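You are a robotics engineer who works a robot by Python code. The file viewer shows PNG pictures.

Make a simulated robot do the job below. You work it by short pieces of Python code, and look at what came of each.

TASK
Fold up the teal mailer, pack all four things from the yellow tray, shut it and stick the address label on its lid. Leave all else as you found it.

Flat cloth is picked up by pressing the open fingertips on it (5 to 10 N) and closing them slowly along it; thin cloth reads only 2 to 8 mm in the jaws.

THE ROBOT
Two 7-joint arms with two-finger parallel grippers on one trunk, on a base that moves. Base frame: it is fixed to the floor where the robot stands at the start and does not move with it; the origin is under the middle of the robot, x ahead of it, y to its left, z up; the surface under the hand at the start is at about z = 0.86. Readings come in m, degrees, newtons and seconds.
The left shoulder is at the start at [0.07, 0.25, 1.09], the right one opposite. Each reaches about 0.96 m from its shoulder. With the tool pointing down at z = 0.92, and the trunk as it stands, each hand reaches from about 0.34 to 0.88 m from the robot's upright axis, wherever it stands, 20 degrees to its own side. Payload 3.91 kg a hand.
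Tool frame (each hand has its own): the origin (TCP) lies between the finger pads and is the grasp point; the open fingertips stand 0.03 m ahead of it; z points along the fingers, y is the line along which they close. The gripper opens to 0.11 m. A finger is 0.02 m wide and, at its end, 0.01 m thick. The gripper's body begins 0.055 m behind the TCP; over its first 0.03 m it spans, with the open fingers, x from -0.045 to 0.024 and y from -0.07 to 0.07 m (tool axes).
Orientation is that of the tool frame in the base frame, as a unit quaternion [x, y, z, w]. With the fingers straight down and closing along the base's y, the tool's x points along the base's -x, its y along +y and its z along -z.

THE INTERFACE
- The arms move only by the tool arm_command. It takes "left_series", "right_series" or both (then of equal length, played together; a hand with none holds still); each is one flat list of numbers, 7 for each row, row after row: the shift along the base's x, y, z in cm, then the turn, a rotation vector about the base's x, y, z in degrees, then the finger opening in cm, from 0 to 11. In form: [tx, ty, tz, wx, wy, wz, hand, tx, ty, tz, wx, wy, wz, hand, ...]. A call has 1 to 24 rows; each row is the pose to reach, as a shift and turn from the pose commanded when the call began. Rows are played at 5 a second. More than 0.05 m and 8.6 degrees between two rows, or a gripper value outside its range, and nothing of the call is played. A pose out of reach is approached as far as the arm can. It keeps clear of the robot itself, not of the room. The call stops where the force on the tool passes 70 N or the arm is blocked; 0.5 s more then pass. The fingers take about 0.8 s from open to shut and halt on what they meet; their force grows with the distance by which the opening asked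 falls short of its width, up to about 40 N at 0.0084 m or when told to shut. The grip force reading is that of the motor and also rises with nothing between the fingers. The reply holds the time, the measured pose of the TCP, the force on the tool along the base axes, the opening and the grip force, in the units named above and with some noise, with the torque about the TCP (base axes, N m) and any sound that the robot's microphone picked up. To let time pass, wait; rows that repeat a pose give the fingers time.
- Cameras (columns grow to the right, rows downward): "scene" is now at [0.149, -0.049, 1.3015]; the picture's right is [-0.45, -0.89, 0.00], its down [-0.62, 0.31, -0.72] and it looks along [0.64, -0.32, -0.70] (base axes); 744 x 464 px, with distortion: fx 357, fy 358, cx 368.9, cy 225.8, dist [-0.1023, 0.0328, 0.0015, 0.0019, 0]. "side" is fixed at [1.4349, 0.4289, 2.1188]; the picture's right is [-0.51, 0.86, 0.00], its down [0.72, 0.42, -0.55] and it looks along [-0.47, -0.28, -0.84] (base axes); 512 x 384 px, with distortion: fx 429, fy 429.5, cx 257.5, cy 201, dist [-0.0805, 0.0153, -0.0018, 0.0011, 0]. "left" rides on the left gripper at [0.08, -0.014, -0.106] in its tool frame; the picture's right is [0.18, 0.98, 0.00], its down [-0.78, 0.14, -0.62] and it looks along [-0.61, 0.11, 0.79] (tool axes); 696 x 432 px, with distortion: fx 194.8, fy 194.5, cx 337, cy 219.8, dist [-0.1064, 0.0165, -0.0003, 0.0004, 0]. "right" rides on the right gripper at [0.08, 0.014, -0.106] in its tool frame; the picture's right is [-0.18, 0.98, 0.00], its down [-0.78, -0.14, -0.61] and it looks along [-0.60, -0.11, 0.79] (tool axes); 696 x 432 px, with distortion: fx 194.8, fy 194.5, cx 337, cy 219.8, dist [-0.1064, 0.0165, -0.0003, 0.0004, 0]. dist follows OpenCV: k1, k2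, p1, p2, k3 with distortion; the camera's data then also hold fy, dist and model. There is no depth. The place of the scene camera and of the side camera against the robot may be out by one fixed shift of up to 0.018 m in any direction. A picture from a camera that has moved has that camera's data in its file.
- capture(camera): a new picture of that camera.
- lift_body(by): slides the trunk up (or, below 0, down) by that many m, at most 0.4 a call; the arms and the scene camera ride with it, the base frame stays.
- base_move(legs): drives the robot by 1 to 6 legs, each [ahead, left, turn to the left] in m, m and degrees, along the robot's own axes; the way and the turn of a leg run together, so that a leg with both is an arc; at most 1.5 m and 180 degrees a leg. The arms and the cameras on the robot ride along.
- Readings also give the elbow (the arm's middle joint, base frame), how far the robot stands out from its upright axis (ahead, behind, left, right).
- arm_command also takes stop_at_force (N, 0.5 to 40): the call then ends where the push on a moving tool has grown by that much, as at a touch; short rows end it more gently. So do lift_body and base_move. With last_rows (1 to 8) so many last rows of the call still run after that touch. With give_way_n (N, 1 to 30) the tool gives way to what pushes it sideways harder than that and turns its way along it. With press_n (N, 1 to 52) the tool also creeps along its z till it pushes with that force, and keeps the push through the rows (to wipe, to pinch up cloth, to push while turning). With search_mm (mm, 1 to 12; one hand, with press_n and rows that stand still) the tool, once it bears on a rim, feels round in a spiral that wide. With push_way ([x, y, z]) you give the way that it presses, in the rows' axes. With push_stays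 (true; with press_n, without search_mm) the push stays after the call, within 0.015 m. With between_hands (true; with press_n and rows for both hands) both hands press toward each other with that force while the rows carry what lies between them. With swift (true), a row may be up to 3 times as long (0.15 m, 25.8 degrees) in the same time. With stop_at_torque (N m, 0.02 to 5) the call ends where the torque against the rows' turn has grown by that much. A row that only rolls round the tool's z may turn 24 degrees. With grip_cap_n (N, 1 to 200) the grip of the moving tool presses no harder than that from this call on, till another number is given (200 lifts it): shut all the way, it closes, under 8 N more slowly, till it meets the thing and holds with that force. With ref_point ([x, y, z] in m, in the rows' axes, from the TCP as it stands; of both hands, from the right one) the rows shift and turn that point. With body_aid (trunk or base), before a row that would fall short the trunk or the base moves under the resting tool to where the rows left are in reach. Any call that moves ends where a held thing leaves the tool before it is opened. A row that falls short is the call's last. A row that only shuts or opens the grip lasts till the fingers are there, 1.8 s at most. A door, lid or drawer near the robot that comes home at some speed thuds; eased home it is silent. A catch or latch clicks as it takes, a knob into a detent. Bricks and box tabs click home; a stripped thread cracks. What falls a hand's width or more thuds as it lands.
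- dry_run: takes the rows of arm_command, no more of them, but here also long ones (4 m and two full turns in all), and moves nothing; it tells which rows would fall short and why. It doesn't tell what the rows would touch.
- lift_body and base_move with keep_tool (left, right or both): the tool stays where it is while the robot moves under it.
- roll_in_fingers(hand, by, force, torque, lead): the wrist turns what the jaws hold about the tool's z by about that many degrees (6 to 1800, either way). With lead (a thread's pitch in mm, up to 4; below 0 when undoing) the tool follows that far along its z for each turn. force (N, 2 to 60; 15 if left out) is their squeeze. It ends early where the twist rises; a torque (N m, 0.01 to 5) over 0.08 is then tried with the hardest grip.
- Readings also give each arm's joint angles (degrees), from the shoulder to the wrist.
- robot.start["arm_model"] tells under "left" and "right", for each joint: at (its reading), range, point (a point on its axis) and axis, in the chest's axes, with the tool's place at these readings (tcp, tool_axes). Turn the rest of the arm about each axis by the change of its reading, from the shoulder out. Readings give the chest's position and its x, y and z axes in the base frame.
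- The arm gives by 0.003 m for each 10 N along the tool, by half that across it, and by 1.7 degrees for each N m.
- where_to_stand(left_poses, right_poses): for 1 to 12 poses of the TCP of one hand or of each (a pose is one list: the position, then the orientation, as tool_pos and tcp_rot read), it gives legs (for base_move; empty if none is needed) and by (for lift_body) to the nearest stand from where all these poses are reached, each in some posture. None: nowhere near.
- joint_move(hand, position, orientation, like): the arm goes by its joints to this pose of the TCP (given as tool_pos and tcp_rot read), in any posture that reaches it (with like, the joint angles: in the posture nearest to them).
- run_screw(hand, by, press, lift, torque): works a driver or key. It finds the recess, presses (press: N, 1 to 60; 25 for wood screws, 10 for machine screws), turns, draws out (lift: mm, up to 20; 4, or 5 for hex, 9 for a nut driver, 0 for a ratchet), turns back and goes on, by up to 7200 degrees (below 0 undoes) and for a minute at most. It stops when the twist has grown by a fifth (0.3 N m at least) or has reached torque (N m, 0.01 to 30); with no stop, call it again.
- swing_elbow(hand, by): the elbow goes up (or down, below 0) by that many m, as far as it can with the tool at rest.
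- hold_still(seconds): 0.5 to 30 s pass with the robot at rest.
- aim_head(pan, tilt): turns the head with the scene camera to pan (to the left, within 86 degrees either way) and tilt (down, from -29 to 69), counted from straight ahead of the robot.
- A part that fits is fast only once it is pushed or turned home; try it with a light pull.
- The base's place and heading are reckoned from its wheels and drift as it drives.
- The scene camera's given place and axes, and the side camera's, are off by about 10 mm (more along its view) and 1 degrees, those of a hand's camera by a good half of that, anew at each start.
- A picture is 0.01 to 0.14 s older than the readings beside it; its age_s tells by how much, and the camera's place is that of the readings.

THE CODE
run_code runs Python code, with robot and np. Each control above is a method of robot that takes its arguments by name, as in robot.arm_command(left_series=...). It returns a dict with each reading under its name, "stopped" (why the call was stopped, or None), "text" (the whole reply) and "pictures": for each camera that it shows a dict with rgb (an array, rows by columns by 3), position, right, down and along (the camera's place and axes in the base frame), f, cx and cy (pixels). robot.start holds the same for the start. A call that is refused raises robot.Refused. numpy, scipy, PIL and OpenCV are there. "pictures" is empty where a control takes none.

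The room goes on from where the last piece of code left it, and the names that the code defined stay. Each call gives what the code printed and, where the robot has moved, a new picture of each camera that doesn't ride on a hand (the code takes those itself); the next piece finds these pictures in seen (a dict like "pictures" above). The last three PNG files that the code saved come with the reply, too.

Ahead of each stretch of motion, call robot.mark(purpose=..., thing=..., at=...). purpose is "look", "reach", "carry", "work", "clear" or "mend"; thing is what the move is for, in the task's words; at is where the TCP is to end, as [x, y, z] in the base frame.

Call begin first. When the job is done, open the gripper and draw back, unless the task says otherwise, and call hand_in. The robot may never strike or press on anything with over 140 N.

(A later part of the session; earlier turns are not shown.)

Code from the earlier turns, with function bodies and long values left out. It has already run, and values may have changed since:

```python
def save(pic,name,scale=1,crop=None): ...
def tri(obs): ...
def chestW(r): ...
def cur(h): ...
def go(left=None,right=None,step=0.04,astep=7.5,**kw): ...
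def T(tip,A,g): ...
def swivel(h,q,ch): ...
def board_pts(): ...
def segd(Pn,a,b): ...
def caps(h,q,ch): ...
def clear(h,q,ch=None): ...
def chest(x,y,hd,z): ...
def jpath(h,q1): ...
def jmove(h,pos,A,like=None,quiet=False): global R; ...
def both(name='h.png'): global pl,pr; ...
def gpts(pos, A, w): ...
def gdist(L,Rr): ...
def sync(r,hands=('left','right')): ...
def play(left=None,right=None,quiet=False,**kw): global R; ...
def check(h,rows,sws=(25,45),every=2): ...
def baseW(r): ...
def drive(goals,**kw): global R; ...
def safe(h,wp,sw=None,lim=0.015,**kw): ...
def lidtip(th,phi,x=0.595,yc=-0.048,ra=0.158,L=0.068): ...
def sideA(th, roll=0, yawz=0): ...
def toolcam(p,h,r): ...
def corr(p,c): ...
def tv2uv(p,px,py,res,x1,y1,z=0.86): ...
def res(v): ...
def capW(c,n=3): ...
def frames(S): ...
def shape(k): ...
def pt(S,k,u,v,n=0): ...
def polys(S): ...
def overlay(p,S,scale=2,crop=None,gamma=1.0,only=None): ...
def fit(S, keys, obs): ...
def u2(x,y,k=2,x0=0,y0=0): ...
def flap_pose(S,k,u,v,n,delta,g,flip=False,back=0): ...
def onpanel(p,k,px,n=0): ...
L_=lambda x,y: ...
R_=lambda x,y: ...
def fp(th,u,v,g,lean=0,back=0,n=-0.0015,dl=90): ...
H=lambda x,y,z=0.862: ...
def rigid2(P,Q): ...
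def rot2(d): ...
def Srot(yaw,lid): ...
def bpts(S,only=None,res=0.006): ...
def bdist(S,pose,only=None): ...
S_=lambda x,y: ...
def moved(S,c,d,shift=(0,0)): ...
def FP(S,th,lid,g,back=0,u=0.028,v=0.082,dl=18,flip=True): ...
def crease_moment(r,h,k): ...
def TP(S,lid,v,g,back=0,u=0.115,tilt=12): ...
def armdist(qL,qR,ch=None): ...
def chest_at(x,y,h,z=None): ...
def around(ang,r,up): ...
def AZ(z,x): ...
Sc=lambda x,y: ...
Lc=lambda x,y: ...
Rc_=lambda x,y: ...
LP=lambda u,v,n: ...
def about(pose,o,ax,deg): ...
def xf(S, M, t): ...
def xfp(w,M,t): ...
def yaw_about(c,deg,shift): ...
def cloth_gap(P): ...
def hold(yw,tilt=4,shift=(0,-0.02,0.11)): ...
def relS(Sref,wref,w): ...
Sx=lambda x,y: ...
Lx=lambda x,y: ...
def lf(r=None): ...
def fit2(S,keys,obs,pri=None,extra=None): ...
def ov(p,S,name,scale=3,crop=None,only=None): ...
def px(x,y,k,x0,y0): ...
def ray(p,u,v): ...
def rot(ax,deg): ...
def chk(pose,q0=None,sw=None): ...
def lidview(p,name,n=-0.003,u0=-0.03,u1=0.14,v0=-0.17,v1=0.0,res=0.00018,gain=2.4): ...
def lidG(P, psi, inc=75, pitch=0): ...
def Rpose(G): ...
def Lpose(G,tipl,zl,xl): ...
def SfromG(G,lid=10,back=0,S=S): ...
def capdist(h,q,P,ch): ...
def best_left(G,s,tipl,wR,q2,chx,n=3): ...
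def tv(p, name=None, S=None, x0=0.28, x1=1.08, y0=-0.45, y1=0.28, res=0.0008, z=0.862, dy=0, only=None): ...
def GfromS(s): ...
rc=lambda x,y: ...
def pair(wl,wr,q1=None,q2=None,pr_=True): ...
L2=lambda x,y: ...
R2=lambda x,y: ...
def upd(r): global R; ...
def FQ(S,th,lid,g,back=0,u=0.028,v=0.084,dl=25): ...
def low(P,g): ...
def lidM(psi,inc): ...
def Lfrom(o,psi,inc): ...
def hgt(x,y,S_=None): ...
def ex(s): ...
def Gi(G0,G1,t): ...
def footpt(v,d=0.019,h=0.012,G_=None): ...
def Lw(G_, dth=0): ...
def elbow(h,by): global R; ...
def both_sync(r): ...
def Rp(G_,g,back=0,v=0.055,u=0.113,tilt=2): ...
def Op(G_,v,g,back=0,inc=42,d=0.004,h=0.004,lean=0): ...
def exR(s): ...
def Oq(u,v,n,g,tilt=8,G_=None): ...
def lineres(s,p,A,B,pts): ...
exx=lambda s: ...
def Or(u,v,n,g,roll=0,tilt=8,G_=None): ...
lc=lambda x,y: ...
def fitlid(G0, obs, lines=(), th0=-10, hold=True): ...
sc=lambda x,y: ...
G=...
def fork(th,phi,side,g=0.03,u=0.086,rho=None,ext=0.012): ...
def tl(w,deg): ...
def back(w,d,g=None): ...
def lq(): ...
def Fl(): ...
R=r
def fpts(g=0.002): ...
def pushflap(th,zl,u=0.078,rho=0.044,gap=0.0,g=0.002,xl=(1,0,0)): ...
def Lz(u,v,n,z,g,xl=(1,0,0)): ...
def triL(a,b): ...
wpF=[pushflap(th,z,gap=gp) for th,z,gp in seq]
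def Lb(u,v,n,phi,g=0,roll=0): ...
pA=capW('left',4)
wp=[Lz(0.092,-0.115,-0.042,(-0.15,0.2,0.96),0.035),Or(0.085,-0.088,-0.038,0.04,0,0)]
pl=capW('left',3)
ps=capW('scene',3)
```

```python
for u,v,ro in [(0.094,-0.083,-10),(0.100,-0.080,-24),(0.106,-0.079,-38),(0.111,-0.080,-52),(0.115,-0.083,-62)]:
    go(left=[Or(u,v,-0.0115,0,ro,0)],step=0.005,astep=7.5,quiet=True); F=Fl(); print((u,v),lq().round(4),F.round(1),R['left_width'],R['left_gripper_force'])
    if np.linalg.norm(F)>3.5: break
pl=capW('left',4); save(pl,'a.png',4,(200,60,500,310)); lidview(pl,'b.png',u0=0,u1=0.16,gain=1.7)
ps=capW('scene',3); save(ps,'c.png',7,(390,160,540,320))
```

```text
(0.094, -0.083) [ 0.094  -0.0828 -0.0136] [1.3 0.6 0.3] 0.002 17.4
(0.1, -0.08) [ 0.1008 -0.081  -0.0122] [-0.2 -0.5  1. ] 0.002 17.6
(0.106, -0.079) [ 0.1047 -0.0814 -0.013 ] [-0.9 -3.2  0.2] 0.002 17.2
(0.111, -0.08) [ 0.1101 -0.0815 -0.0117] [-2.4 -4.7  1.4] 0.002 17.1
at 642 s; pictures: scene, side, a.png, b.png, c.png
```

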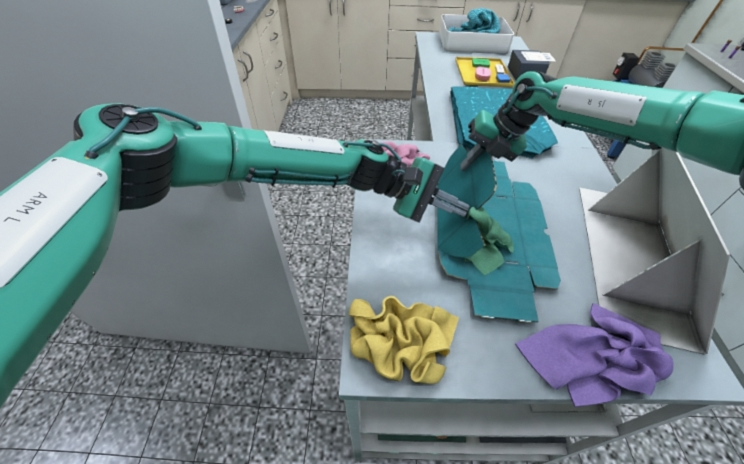

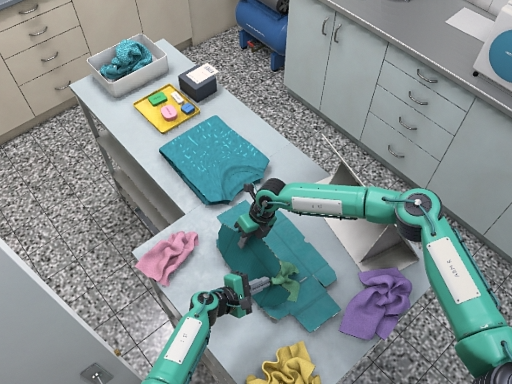

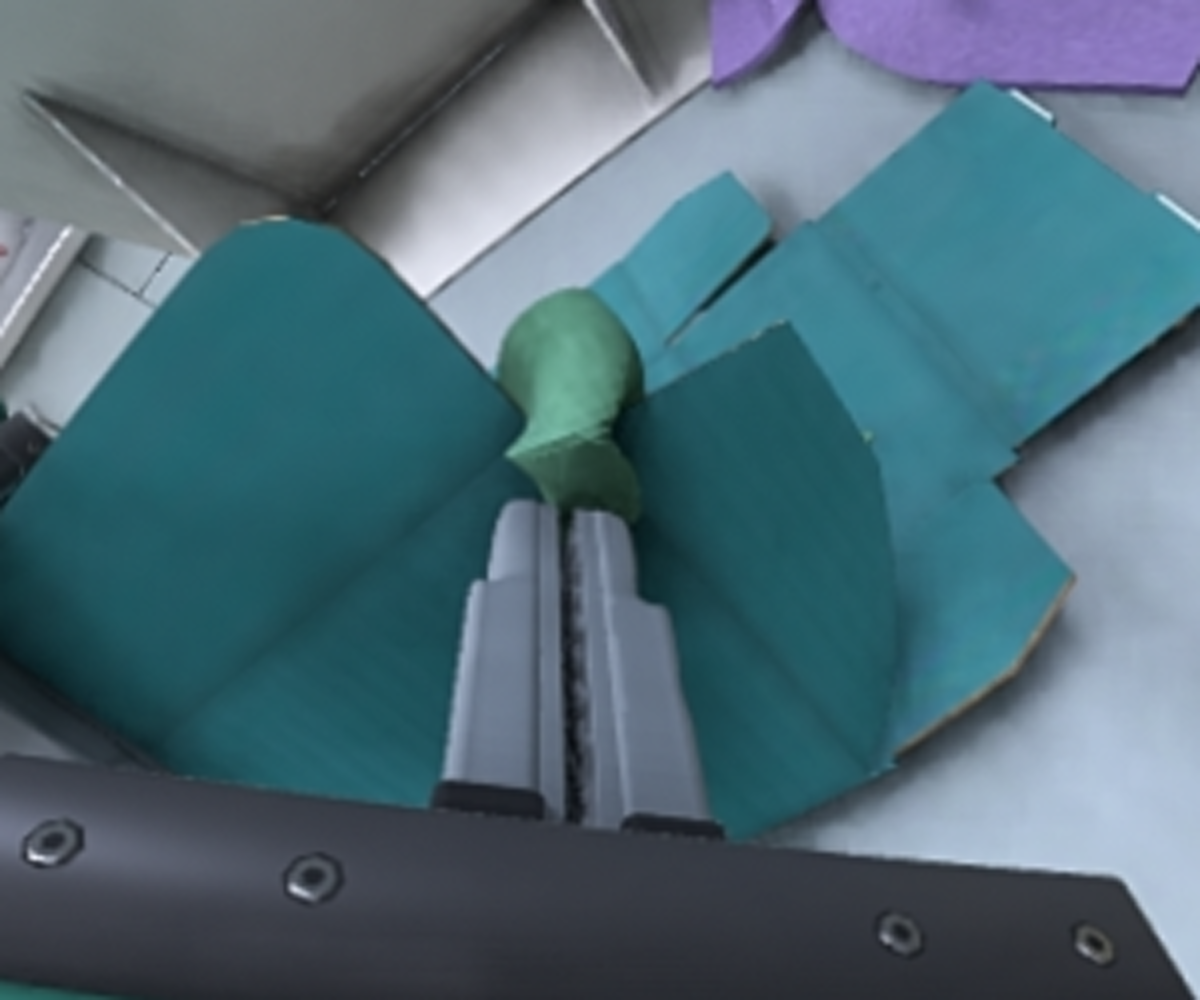

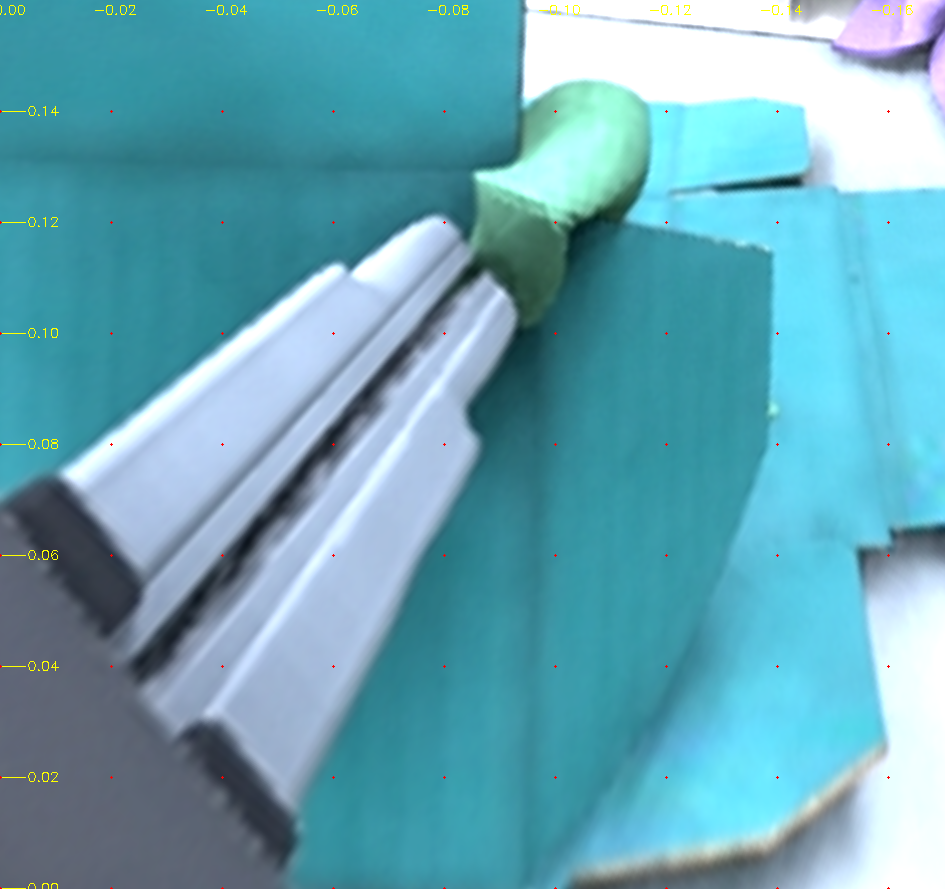

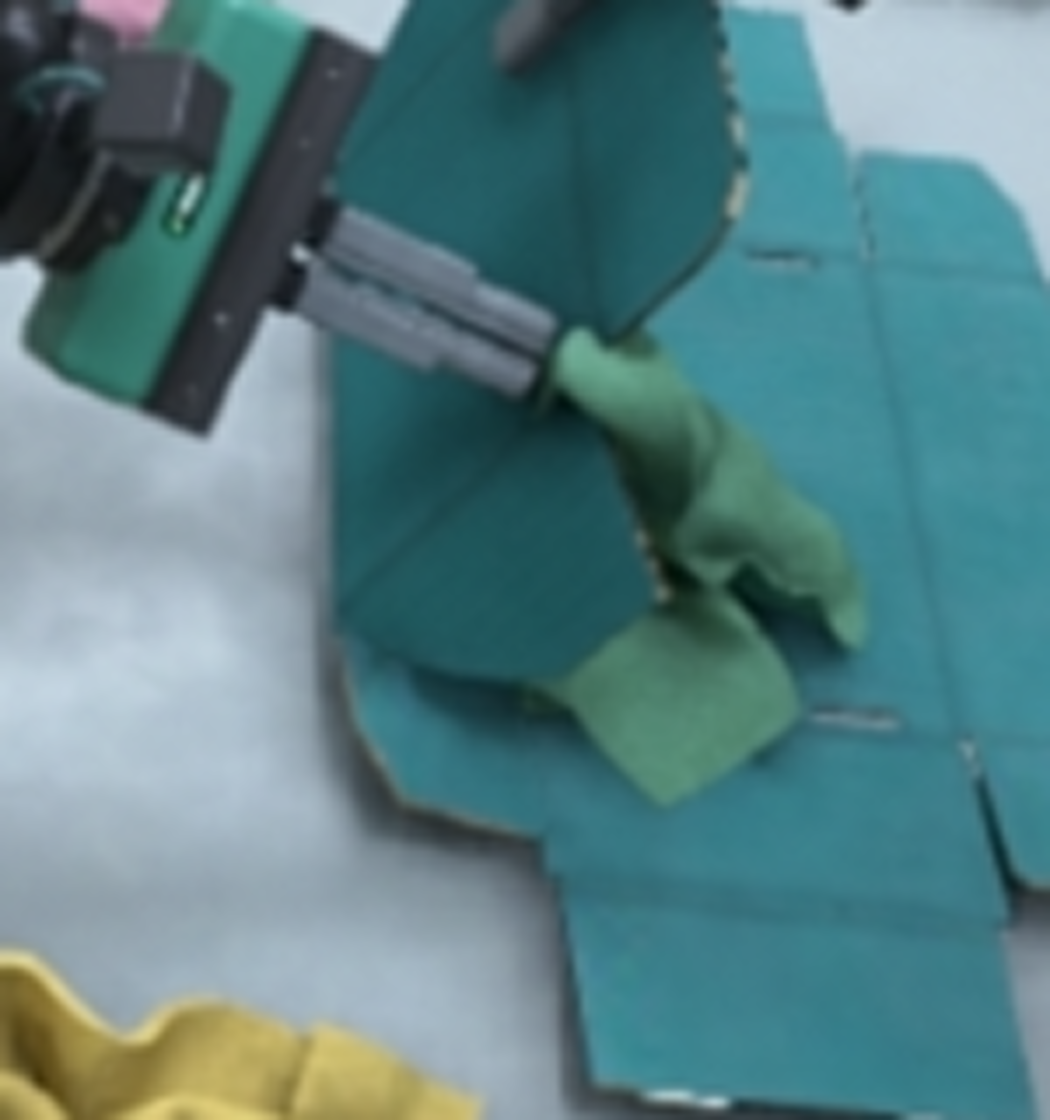

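```python
for u,v,n_,ro in [(0.1135,-0.086,-0.010,-58),(0.117,-0.091,-0.009,-62),(0.1205,-0.096,-0.009,-64),(0.124,-0.101,-0.009,-64),(0.127,-0.106,-0.008,-64),(0.131,-0.110,-0.007,-62),(0.136,-0.114,-0.005,-58)]:
    play(left=[Or(u,v,n_,0,ro,0)],quiet=True); F=Fl(); print((u,v),lq().round(4),F.round(1),R['left_width'],R['left_gripper_force'])
    if np.linalg.norm(F)>6: break
pl=capW('left',4); save(pl,'a.png',4,(200,60,500,310)); lidview(pl,'b.png',u0=0,u1=0.16,gain=1.7)
ps=capW('scene',3); save(ps,'c.png',7,(390,160,540,320))
```

```text
(0.1135, -0.086) [ 0.1118 -0.0859 -0.0114] [-1.7 -1.6  0.1] 0.002 16.9
(0.117, -0.091) [ 0.1158 -0.0916 -0.0097] [-2.7 -1.2 -0.5] 0.002 17.5
(0.1205, -0.096) [ 0.1194 -0.0949 -0.0119] [-4.6 -0.1 -0.6] 0.002 17.4
(0.124, -0.101) [ 0.1246 -0.1002 -0.0109] [-5.4  2.1  0.2] 0.002 17.2
(0.127, -0.106) [ 0.1244 -0.1046 -0.0096] [-7.3  3.5 -1.6] 0.002 17.1
at 646 s; pictures: scene, side, a.png, b.png, c.png
```

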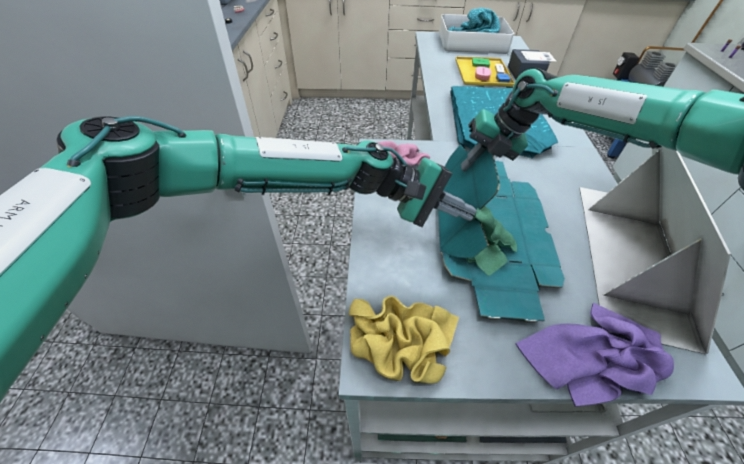

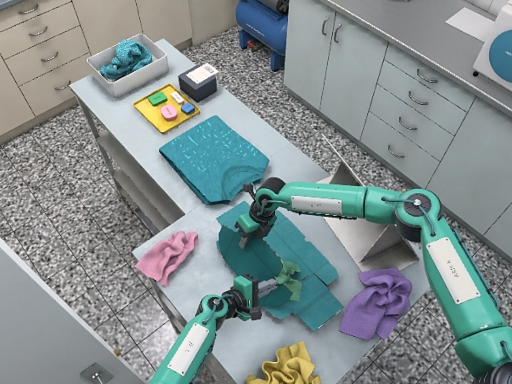

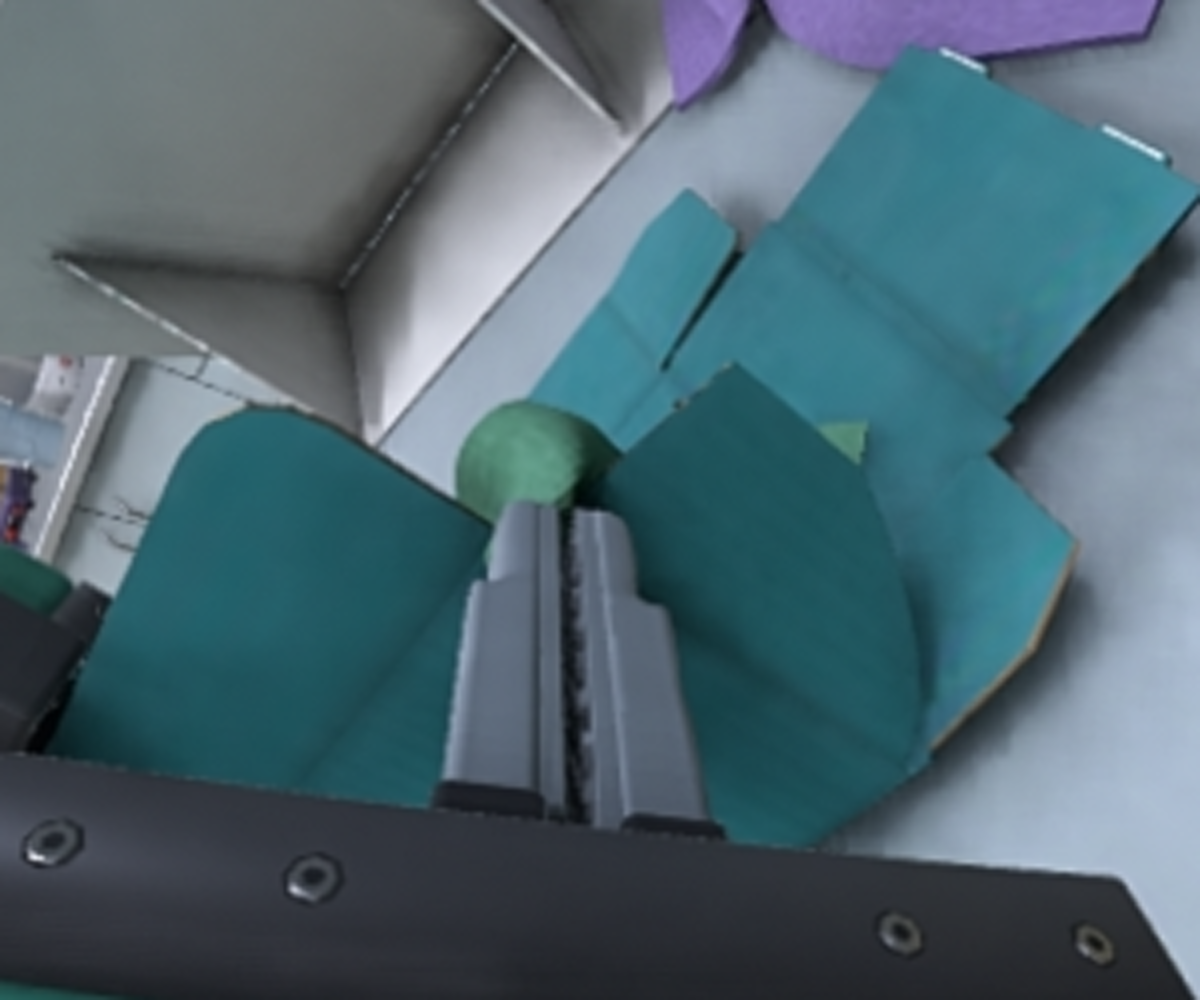

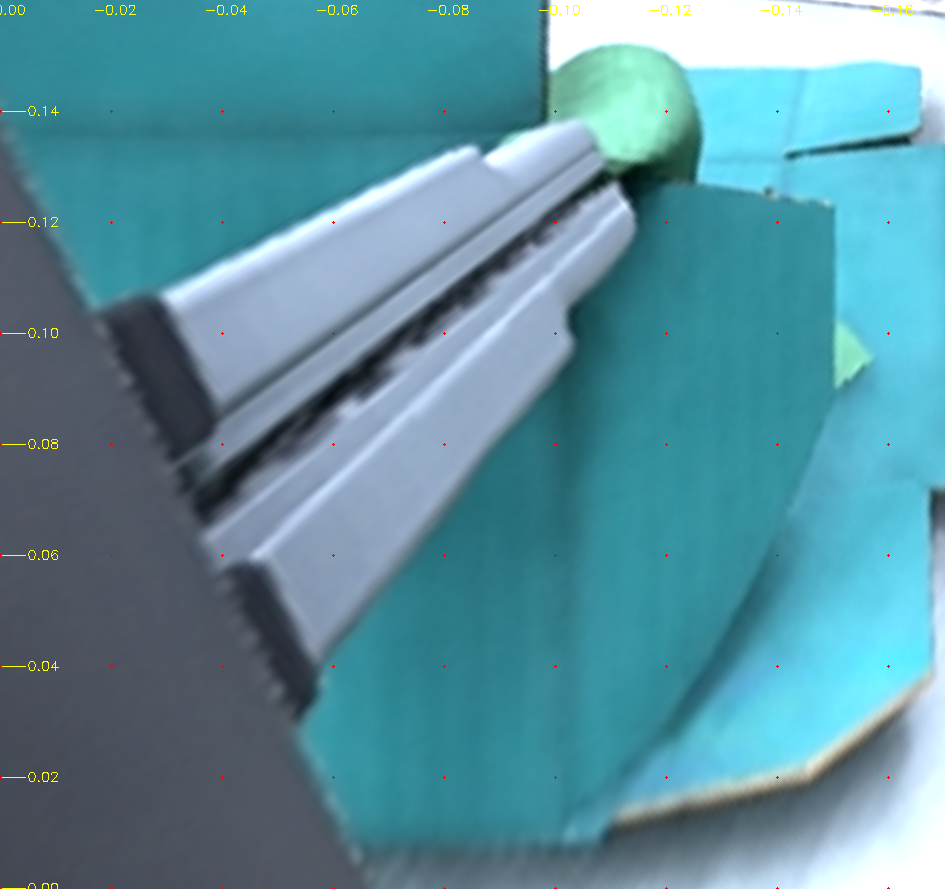

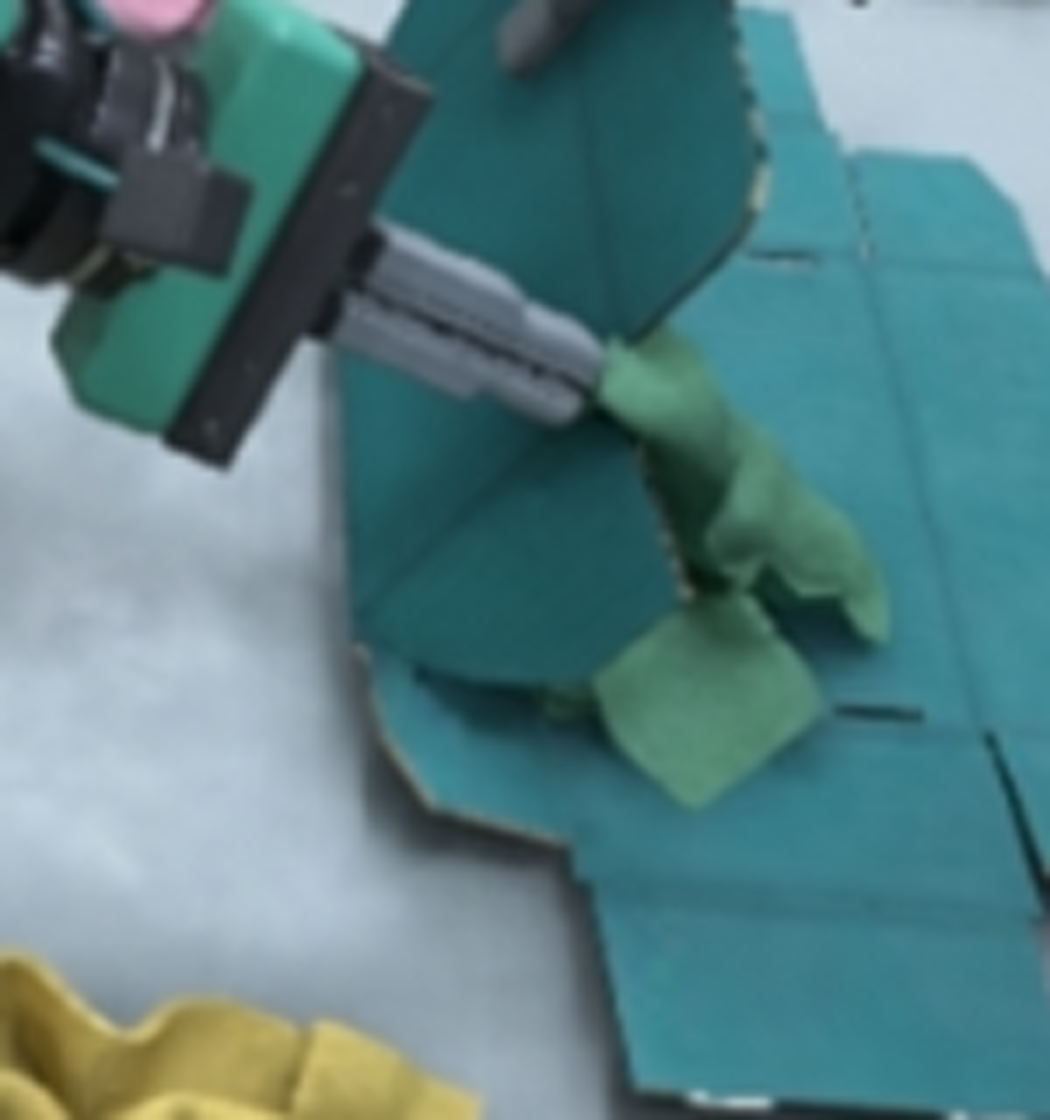

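```python
go(left=[Or(0.117,-0.1045,-0.008,0,-64,0)],step=0.004,quiet=True); lf()
go(left=[Or(0.117,-0.1045,-0.009,0.008,-64,0),Or(0.117,-0.105,-0.016,0.016,-64,0),Or(0.118,-0.108,-0.035,0.025,-55,0),Lz(0.122,-0.135,-0.035,(-0.2,0.3,0.93),0.03,(0.9,-0.4,0))],step=0.01,quiet=True,grip_cap_n=200); lf(); print(R['left_joint angles'])
pA=capW('left',4); save(pA,'a.png',6,(230,80,430,250))
ps=capW('scene',3); save(ps,'c.png',7,(390,160,540,320))
pside=capW('side',4); save(pside,'b.png',10,(225,245,325,345))
```

```text
tip lid [ 0.117  -0.1045 -0.008 ] F lid [-1.4  3.3 -1.9] Fr lid [ 4.3 -3.2  1. ] w 0.002 17.5 None
tip lid [ 0.1217 -0.1364 -0.0356] F lid [ 0.1 -0.4  0.1] Fr lid [ 2.8  0.2 -0.4] w 0.0299 0.1 None
[97.0, 9.3, -125.8, 95.1, 2.7, -5.1, -115.8]
at 649 s; pictures: scene, side, a.png, c.png, b.png
```

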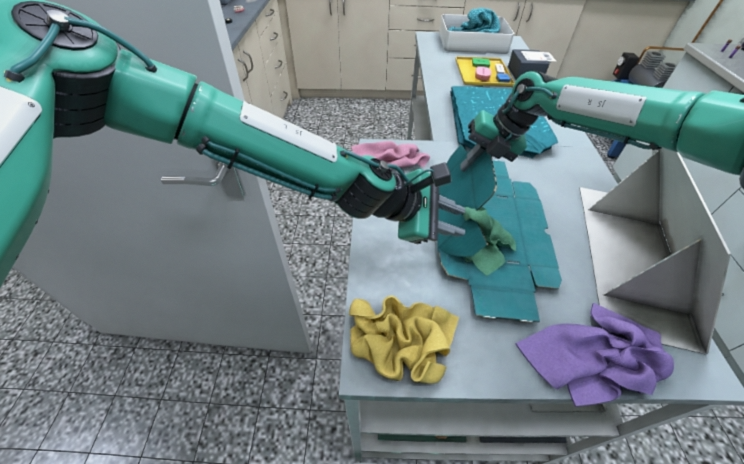

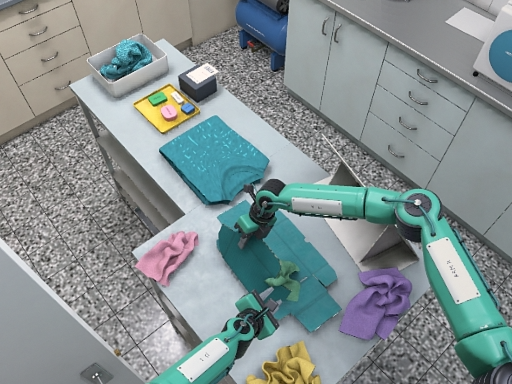

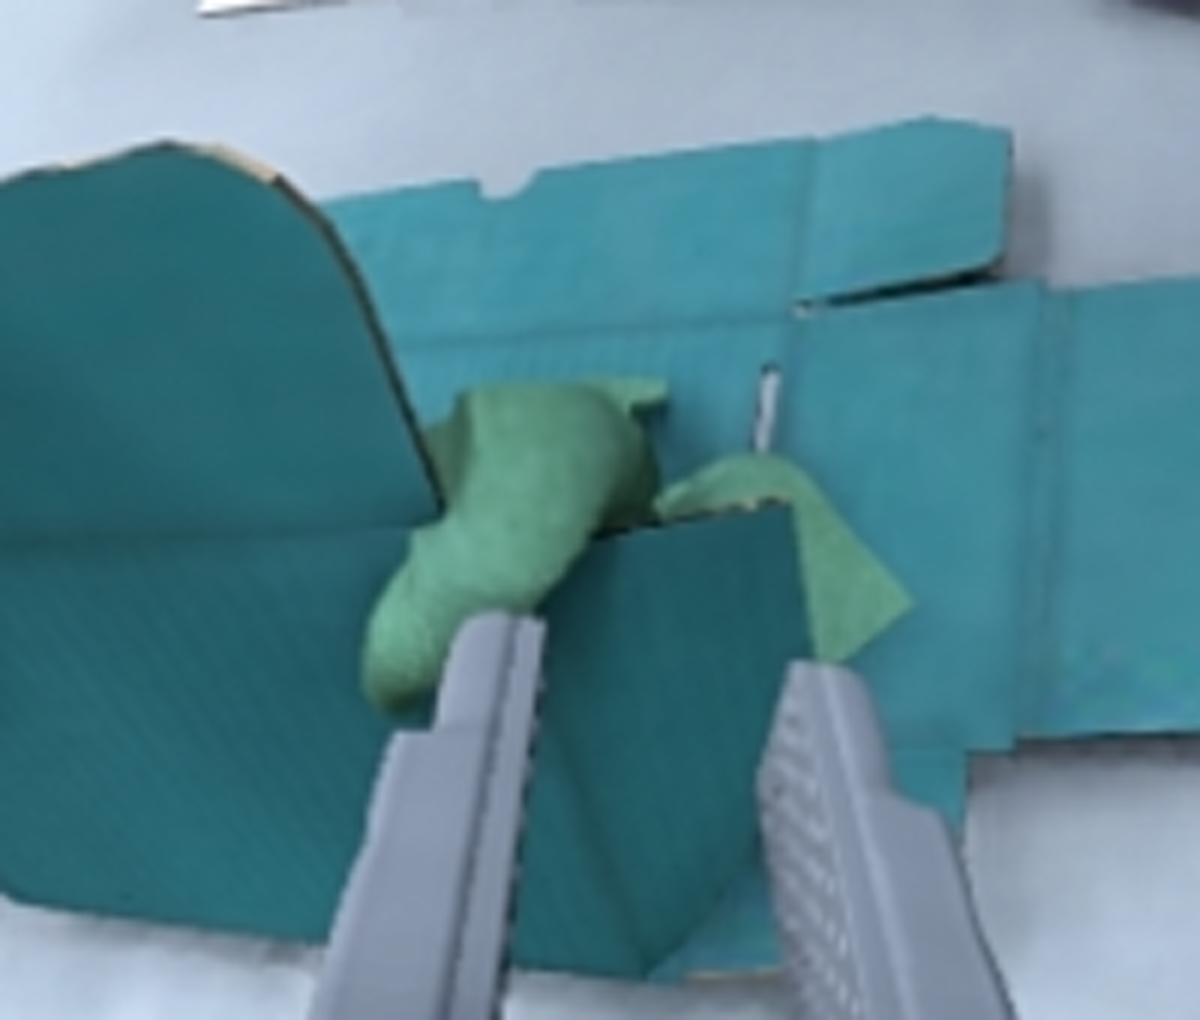

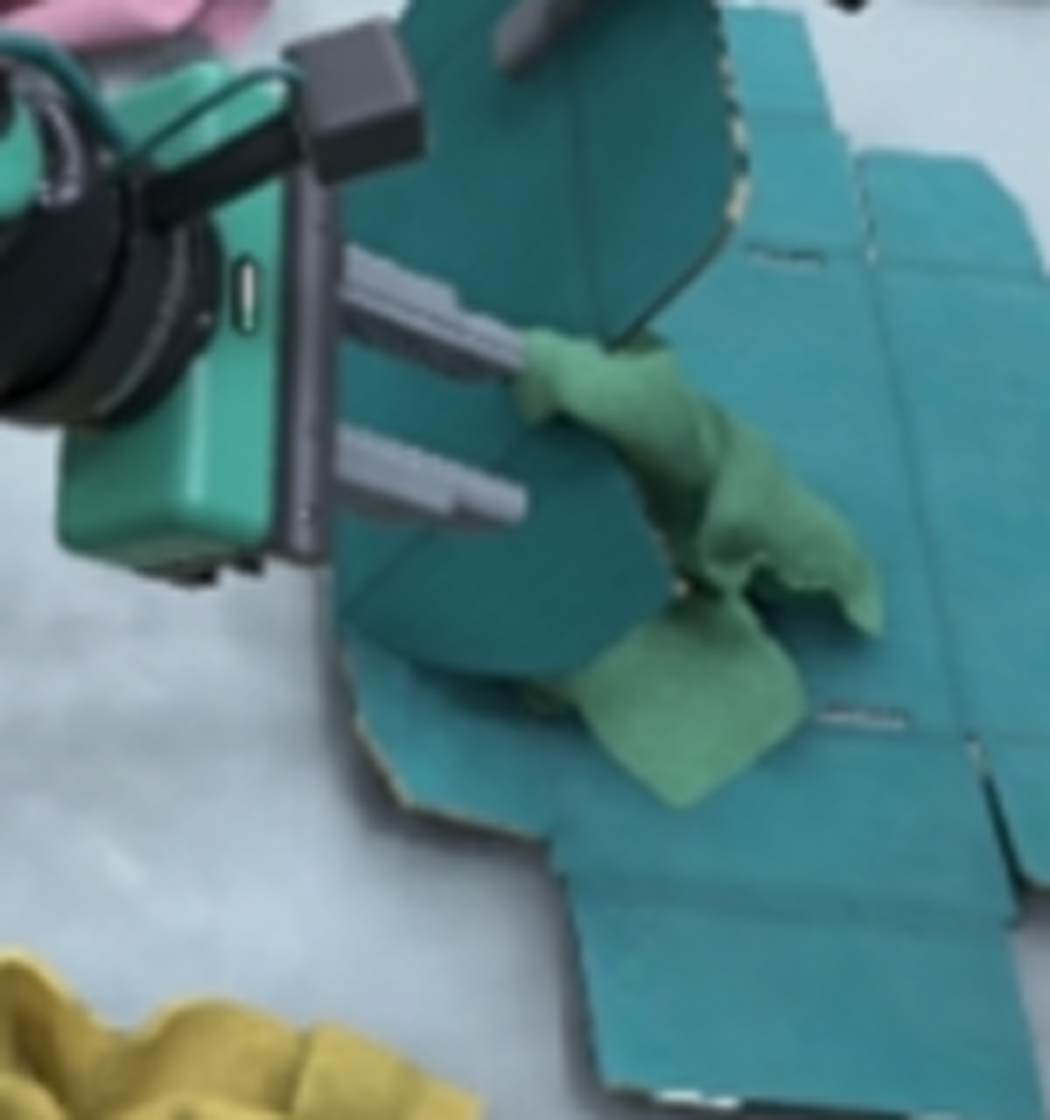

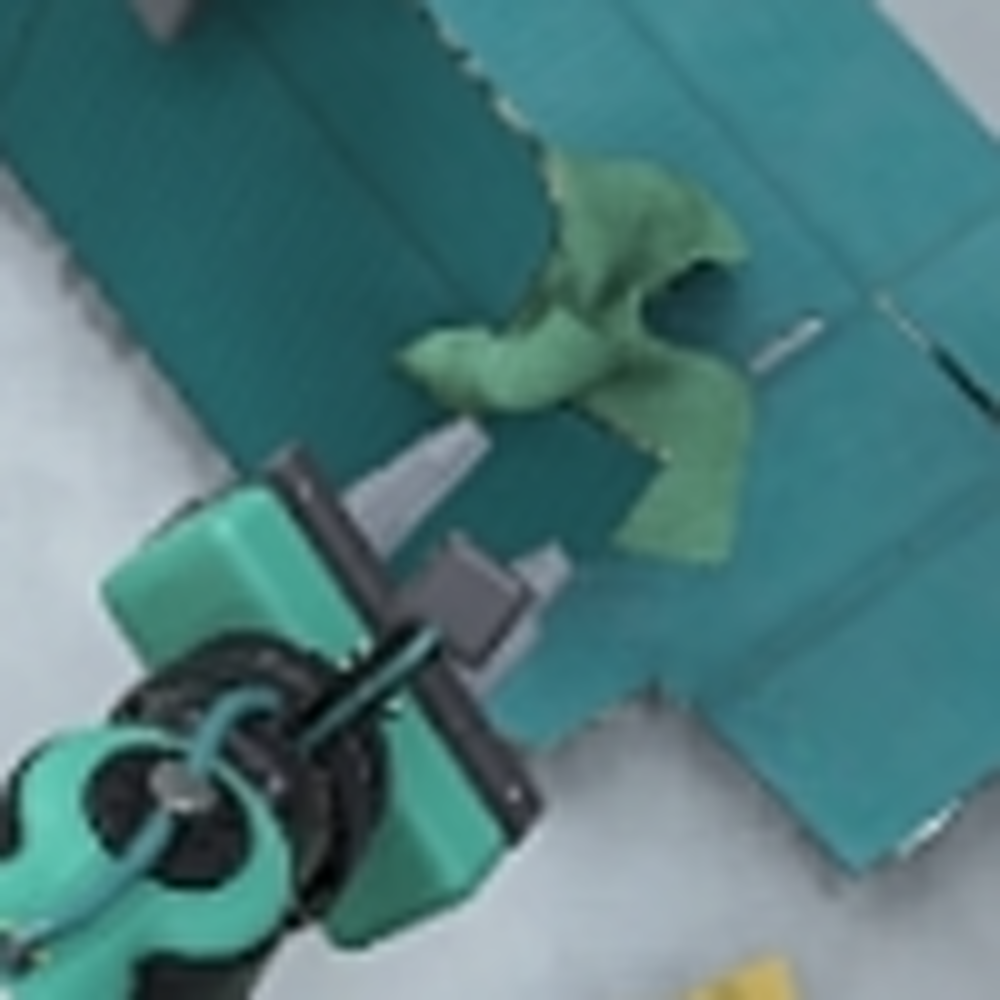

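```python
def Lc(X): return (G[1].T@(X-G[0])).round(4)
for nm,a_,s_,d_ in [('top',(500,390),(672,352),(565,312)),('P',(385,690),(530,395),(410,358)),('flapcorner',(792,503),(682,588),(665,458)),('near wall',(600,470),(650,425),(570,385))]:
    X,e=tri([(pA,*px(*a_,6,230,80)),(ps,*px(*s_,7,390,160))]); X2,e2=tri([(pA,*px(*a_,6,230,80)),(pside,*px(*d_,10,225,245))]); print(nm,Lc(X),np.round(e,4),Lc(X2),np.round(e2,4))
qL=np.array(R['left_joint angles']);ch=chestW(R);swL=swivel('left',qL,ch);print(swL)
for z_ in [(-0.45,0.85,0.25),(-0.62,0.7,0.35),(-0.3,0.8,0.5),(-0.75,0.6,0.1)]:
    pair(Lz(0.132,-0.105,0.022,z_,0.03),cur('right')); pair(Lz(0.17,-0.15,0.055,z_,0.0),cur('right'))
```

```text
top [ 0.1464 -0.1053  0.0051] [0.0023 0.0023] [ 0.1658 -0.1227 -0.039 ] [0.0074 0.0074]
P [ 0.0622 -0.0398  0.0268] [0.0003 0.0003] [ 0.1134 -0.0879 -0.0392] [0.0108 0.0108]
flapcorner [ 0.0977 -0.1347  0.0426] [0.0019 0.0019] [ 0.1537 -0.1599 -0.0395] [0.0018 0.0018]
near wall [ 0.1288 -0.1147  0.0101] [0.0022 0.0022] [ 0.1722 -0.1436 -0.0618] [0.0056 0.0056]
30.55959557863051
[  93.  -19. -124.   83.   36.  -72.  -87.] 0.0 [  88.   34. -109.   62.  -60.   56.   26.] 0.0 arm 0.084 g 0.105 door 0.264 board 0.091
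[  91.  -23. -118.   83.   36.  -79.  -90.] 0.013 [  88.   34. -109.   62.  -60.   56.   26.] 0.0 arm 0.069 g 0.142 door 0.284 board 0.091
[  97.  -17. -121.   81.   52.  -62. -104.] 0.0 [  88.   34. -109.   62.  -60.   56.   26.] 0.0 arm 0.055 g 0.094 door 0.254 board 0.091
[  99.  -23. -119.   82.   56.  -66. -102.] 0.0 [  88.   34. -109.   62.  -60.   56.   26.] 0.0 arm 0.04 g 0.135 door 0.286 board 0.091
[  94.  -11. -126.   90.   19.  -57.  -86.] 0.0 [  88.   34. -109.   62.  -60.   56.   26.] 0.0 arm 0.113 g 0.099 door 0.227 board 0.091
[  96.  -17. -123.   92.   24.  -63.  -86.] 0.0 [  88.   34. -109.   62.  -60.   56.   26.] 0.0 arm 0.097 g 0.14 door 0.254 board 0.091
[  89.  -23. -114.   67.   59.  -81. -105.] 0.032 [  88.   34. -109.   62.  -60.   56.   26.] 0.0 arm 0.026 g 0.071 door 0.285 board 0.091
[  74.  -23.  -94.   70.   36.  -97. -113.] 0.736 [  88.   34. -109.   62.  -60.   56.   26.] 0.0 arm 0.018 g 0.112 door 0.3 board 0.091
at 649 s; pictures: none, as the robot has not moved
```

```python
zf=(-0.35,0.88,0.3)
wp=[Lz(0.135,-0.155,-0.015,(-0.28,0.6,0.74),0.026),Lz(0.143,-0.14,0.012,zf,0.024),Lz(0.133,-0.104,0.024,zf,0.024)]
for w in wp: pair(w,cur('right'))
go(left=wp[:2],step=0.012,astep=7,quiet=True); lf(); print(R['left_joint angles'])
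pl=capW('left',4); save(pl,'a.png',6,(230,80,430,250))
```

```text
[  98.    1. -125.  103.   14.  -40.  -91.] 0.0 [  88.   34. -109.   62.  -60.   56.   26.] 0.0 arm 0.163 g 0.139 door 0.205 board 0.091
[  95.  -17. -125.   93.   27.  -76.  -81.] 0.0 [  88.   34. -109.   62.  -60.   56.   26.] 0.0 arm 0.117 g 0.134 door 0.254 board 0.091
[  92.  -18. -126.   85.   27.  -71.  -84.] 0.0 [  88.   34. -109.   62.  -60.   56.   26.] 0.0 arm 0.099 g 0.103 door 0.256 board 0.091
tip lid [ 0.143 -0.14   0.012] F lid [ 0.1  0.6 -0.3] Fr lid [ 1.7  0.2 -1.1] w 0.0246 0.0 None
[84.7, -11.2, -115.4, 93.4, 18.7, -81.0, -92.9]
at 652 s; pictures: scene, side, a.png
```

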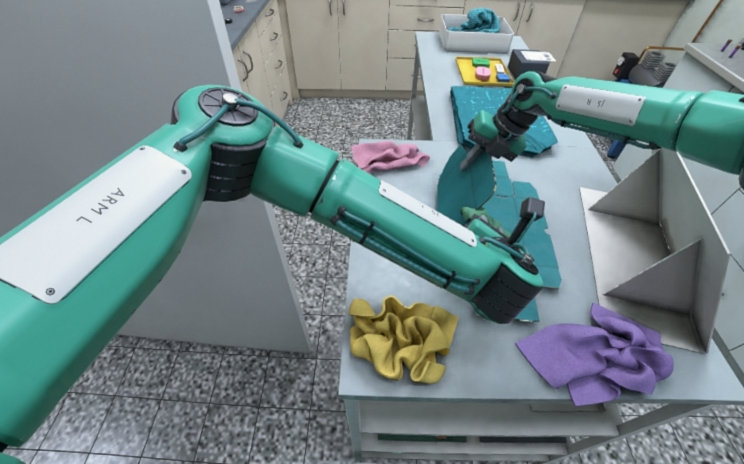

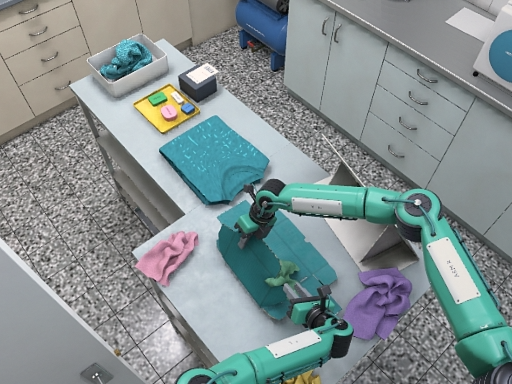

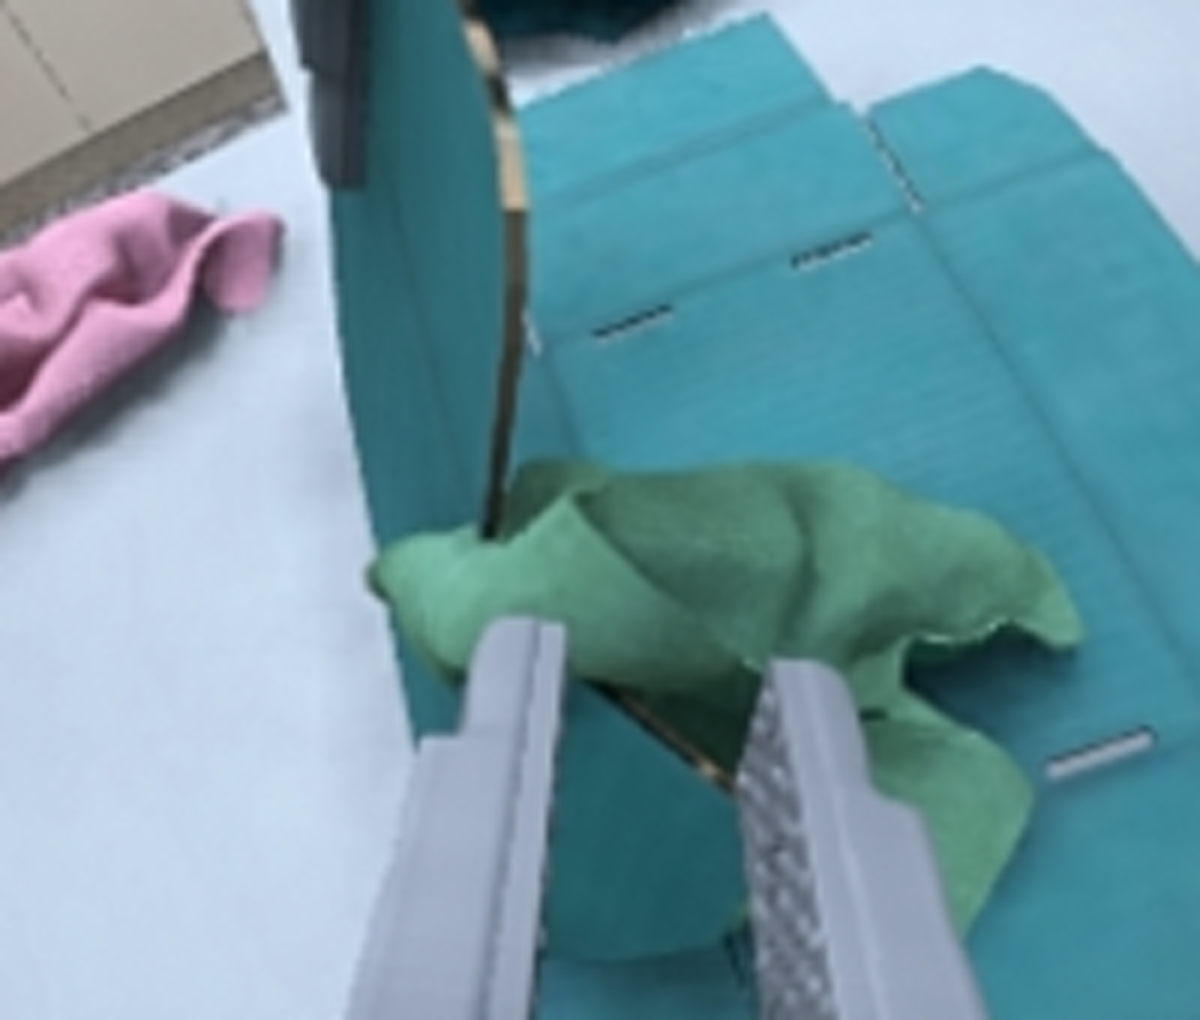

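```python
for nm,a_,b_ in [('peak',(467,395),(578,497)),('hem2',(600,395),(690,615)),('hem3',(655,470),(750,660)),('P',(385,700),(372,578)),('tuck edge',(443,515),(490,535))]:
    X,e=tri([(pA,*px(*a_,6,230,80)),(pl,*px(*b_,6,230,80))]); print(nm,Lc(X),np.round(e,4))
```

```text
peak [ 0.1407 -0.0965  0.0116] [0.0005 0.0005]
hem2 [ 0.1293 -0.111   0.0273] [0. 0.]
hem3 [ 0.1053 -0.107   0.0447] [0.0035 0.0035]
P [ 0.1041 -0.0766 -0.0167] [0.0018 0.0018]
tuck edge [ 0.1275 -0.0909  0.0003] [0.0012 0.0012]
at 652 s; pictures: none, as the robot has not moved
```

```python
go(left=[Lz(0.136,-0.12,0.022,zf,0.024),Lz(0.131,-0.101,0.026,zf,0.024)],step=0.01,quiet=True); lf()
pl=capW('left',3); save(pl,'b.png',6,(230,80,430,250))
play(left=[Lz(0.131,-0.101,0.026,zf,g) for g in (0.016,0.008,0,0,0)],quiet=True); lf()
X=np.array([0.131,-0.101,0.026]); d=np.array([0.62,-0.68,0.39])
if R['left_width']>0.0006:
    for i in range(7):
        X=X+0.006*d
        play(left=[Lz(*X,zf,0)],quiet=True); F=Fl(); print(X.round(3),lq().round(4),F.round(1),R['left_width'])
        if np.linalg.norm(F)>5 or R['left_width']<0.0006: break
pl=capW('left',4); save(pl,'a.png',6,(230,80,430,250))
pside=capW('side',4); save(pside,'c.png',10,(225,245,325,345))
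```

```text
tip lid [ 0.131 -0.101  0.026] F lid [ 0.6 -1.5  1.4] Fr lid [ 1.5  1.1 -0.7] w 0.024 0.0 None
tip lid [ 0.132  -0.1004  0.0245] F lid [-0.9  0.2 -0.9] Fr lid [ 2.  -0.2 -0.9] w 0.0001 27.6 None
at 655 s; pictures: scene, side, b.png, a.png, c.png
```

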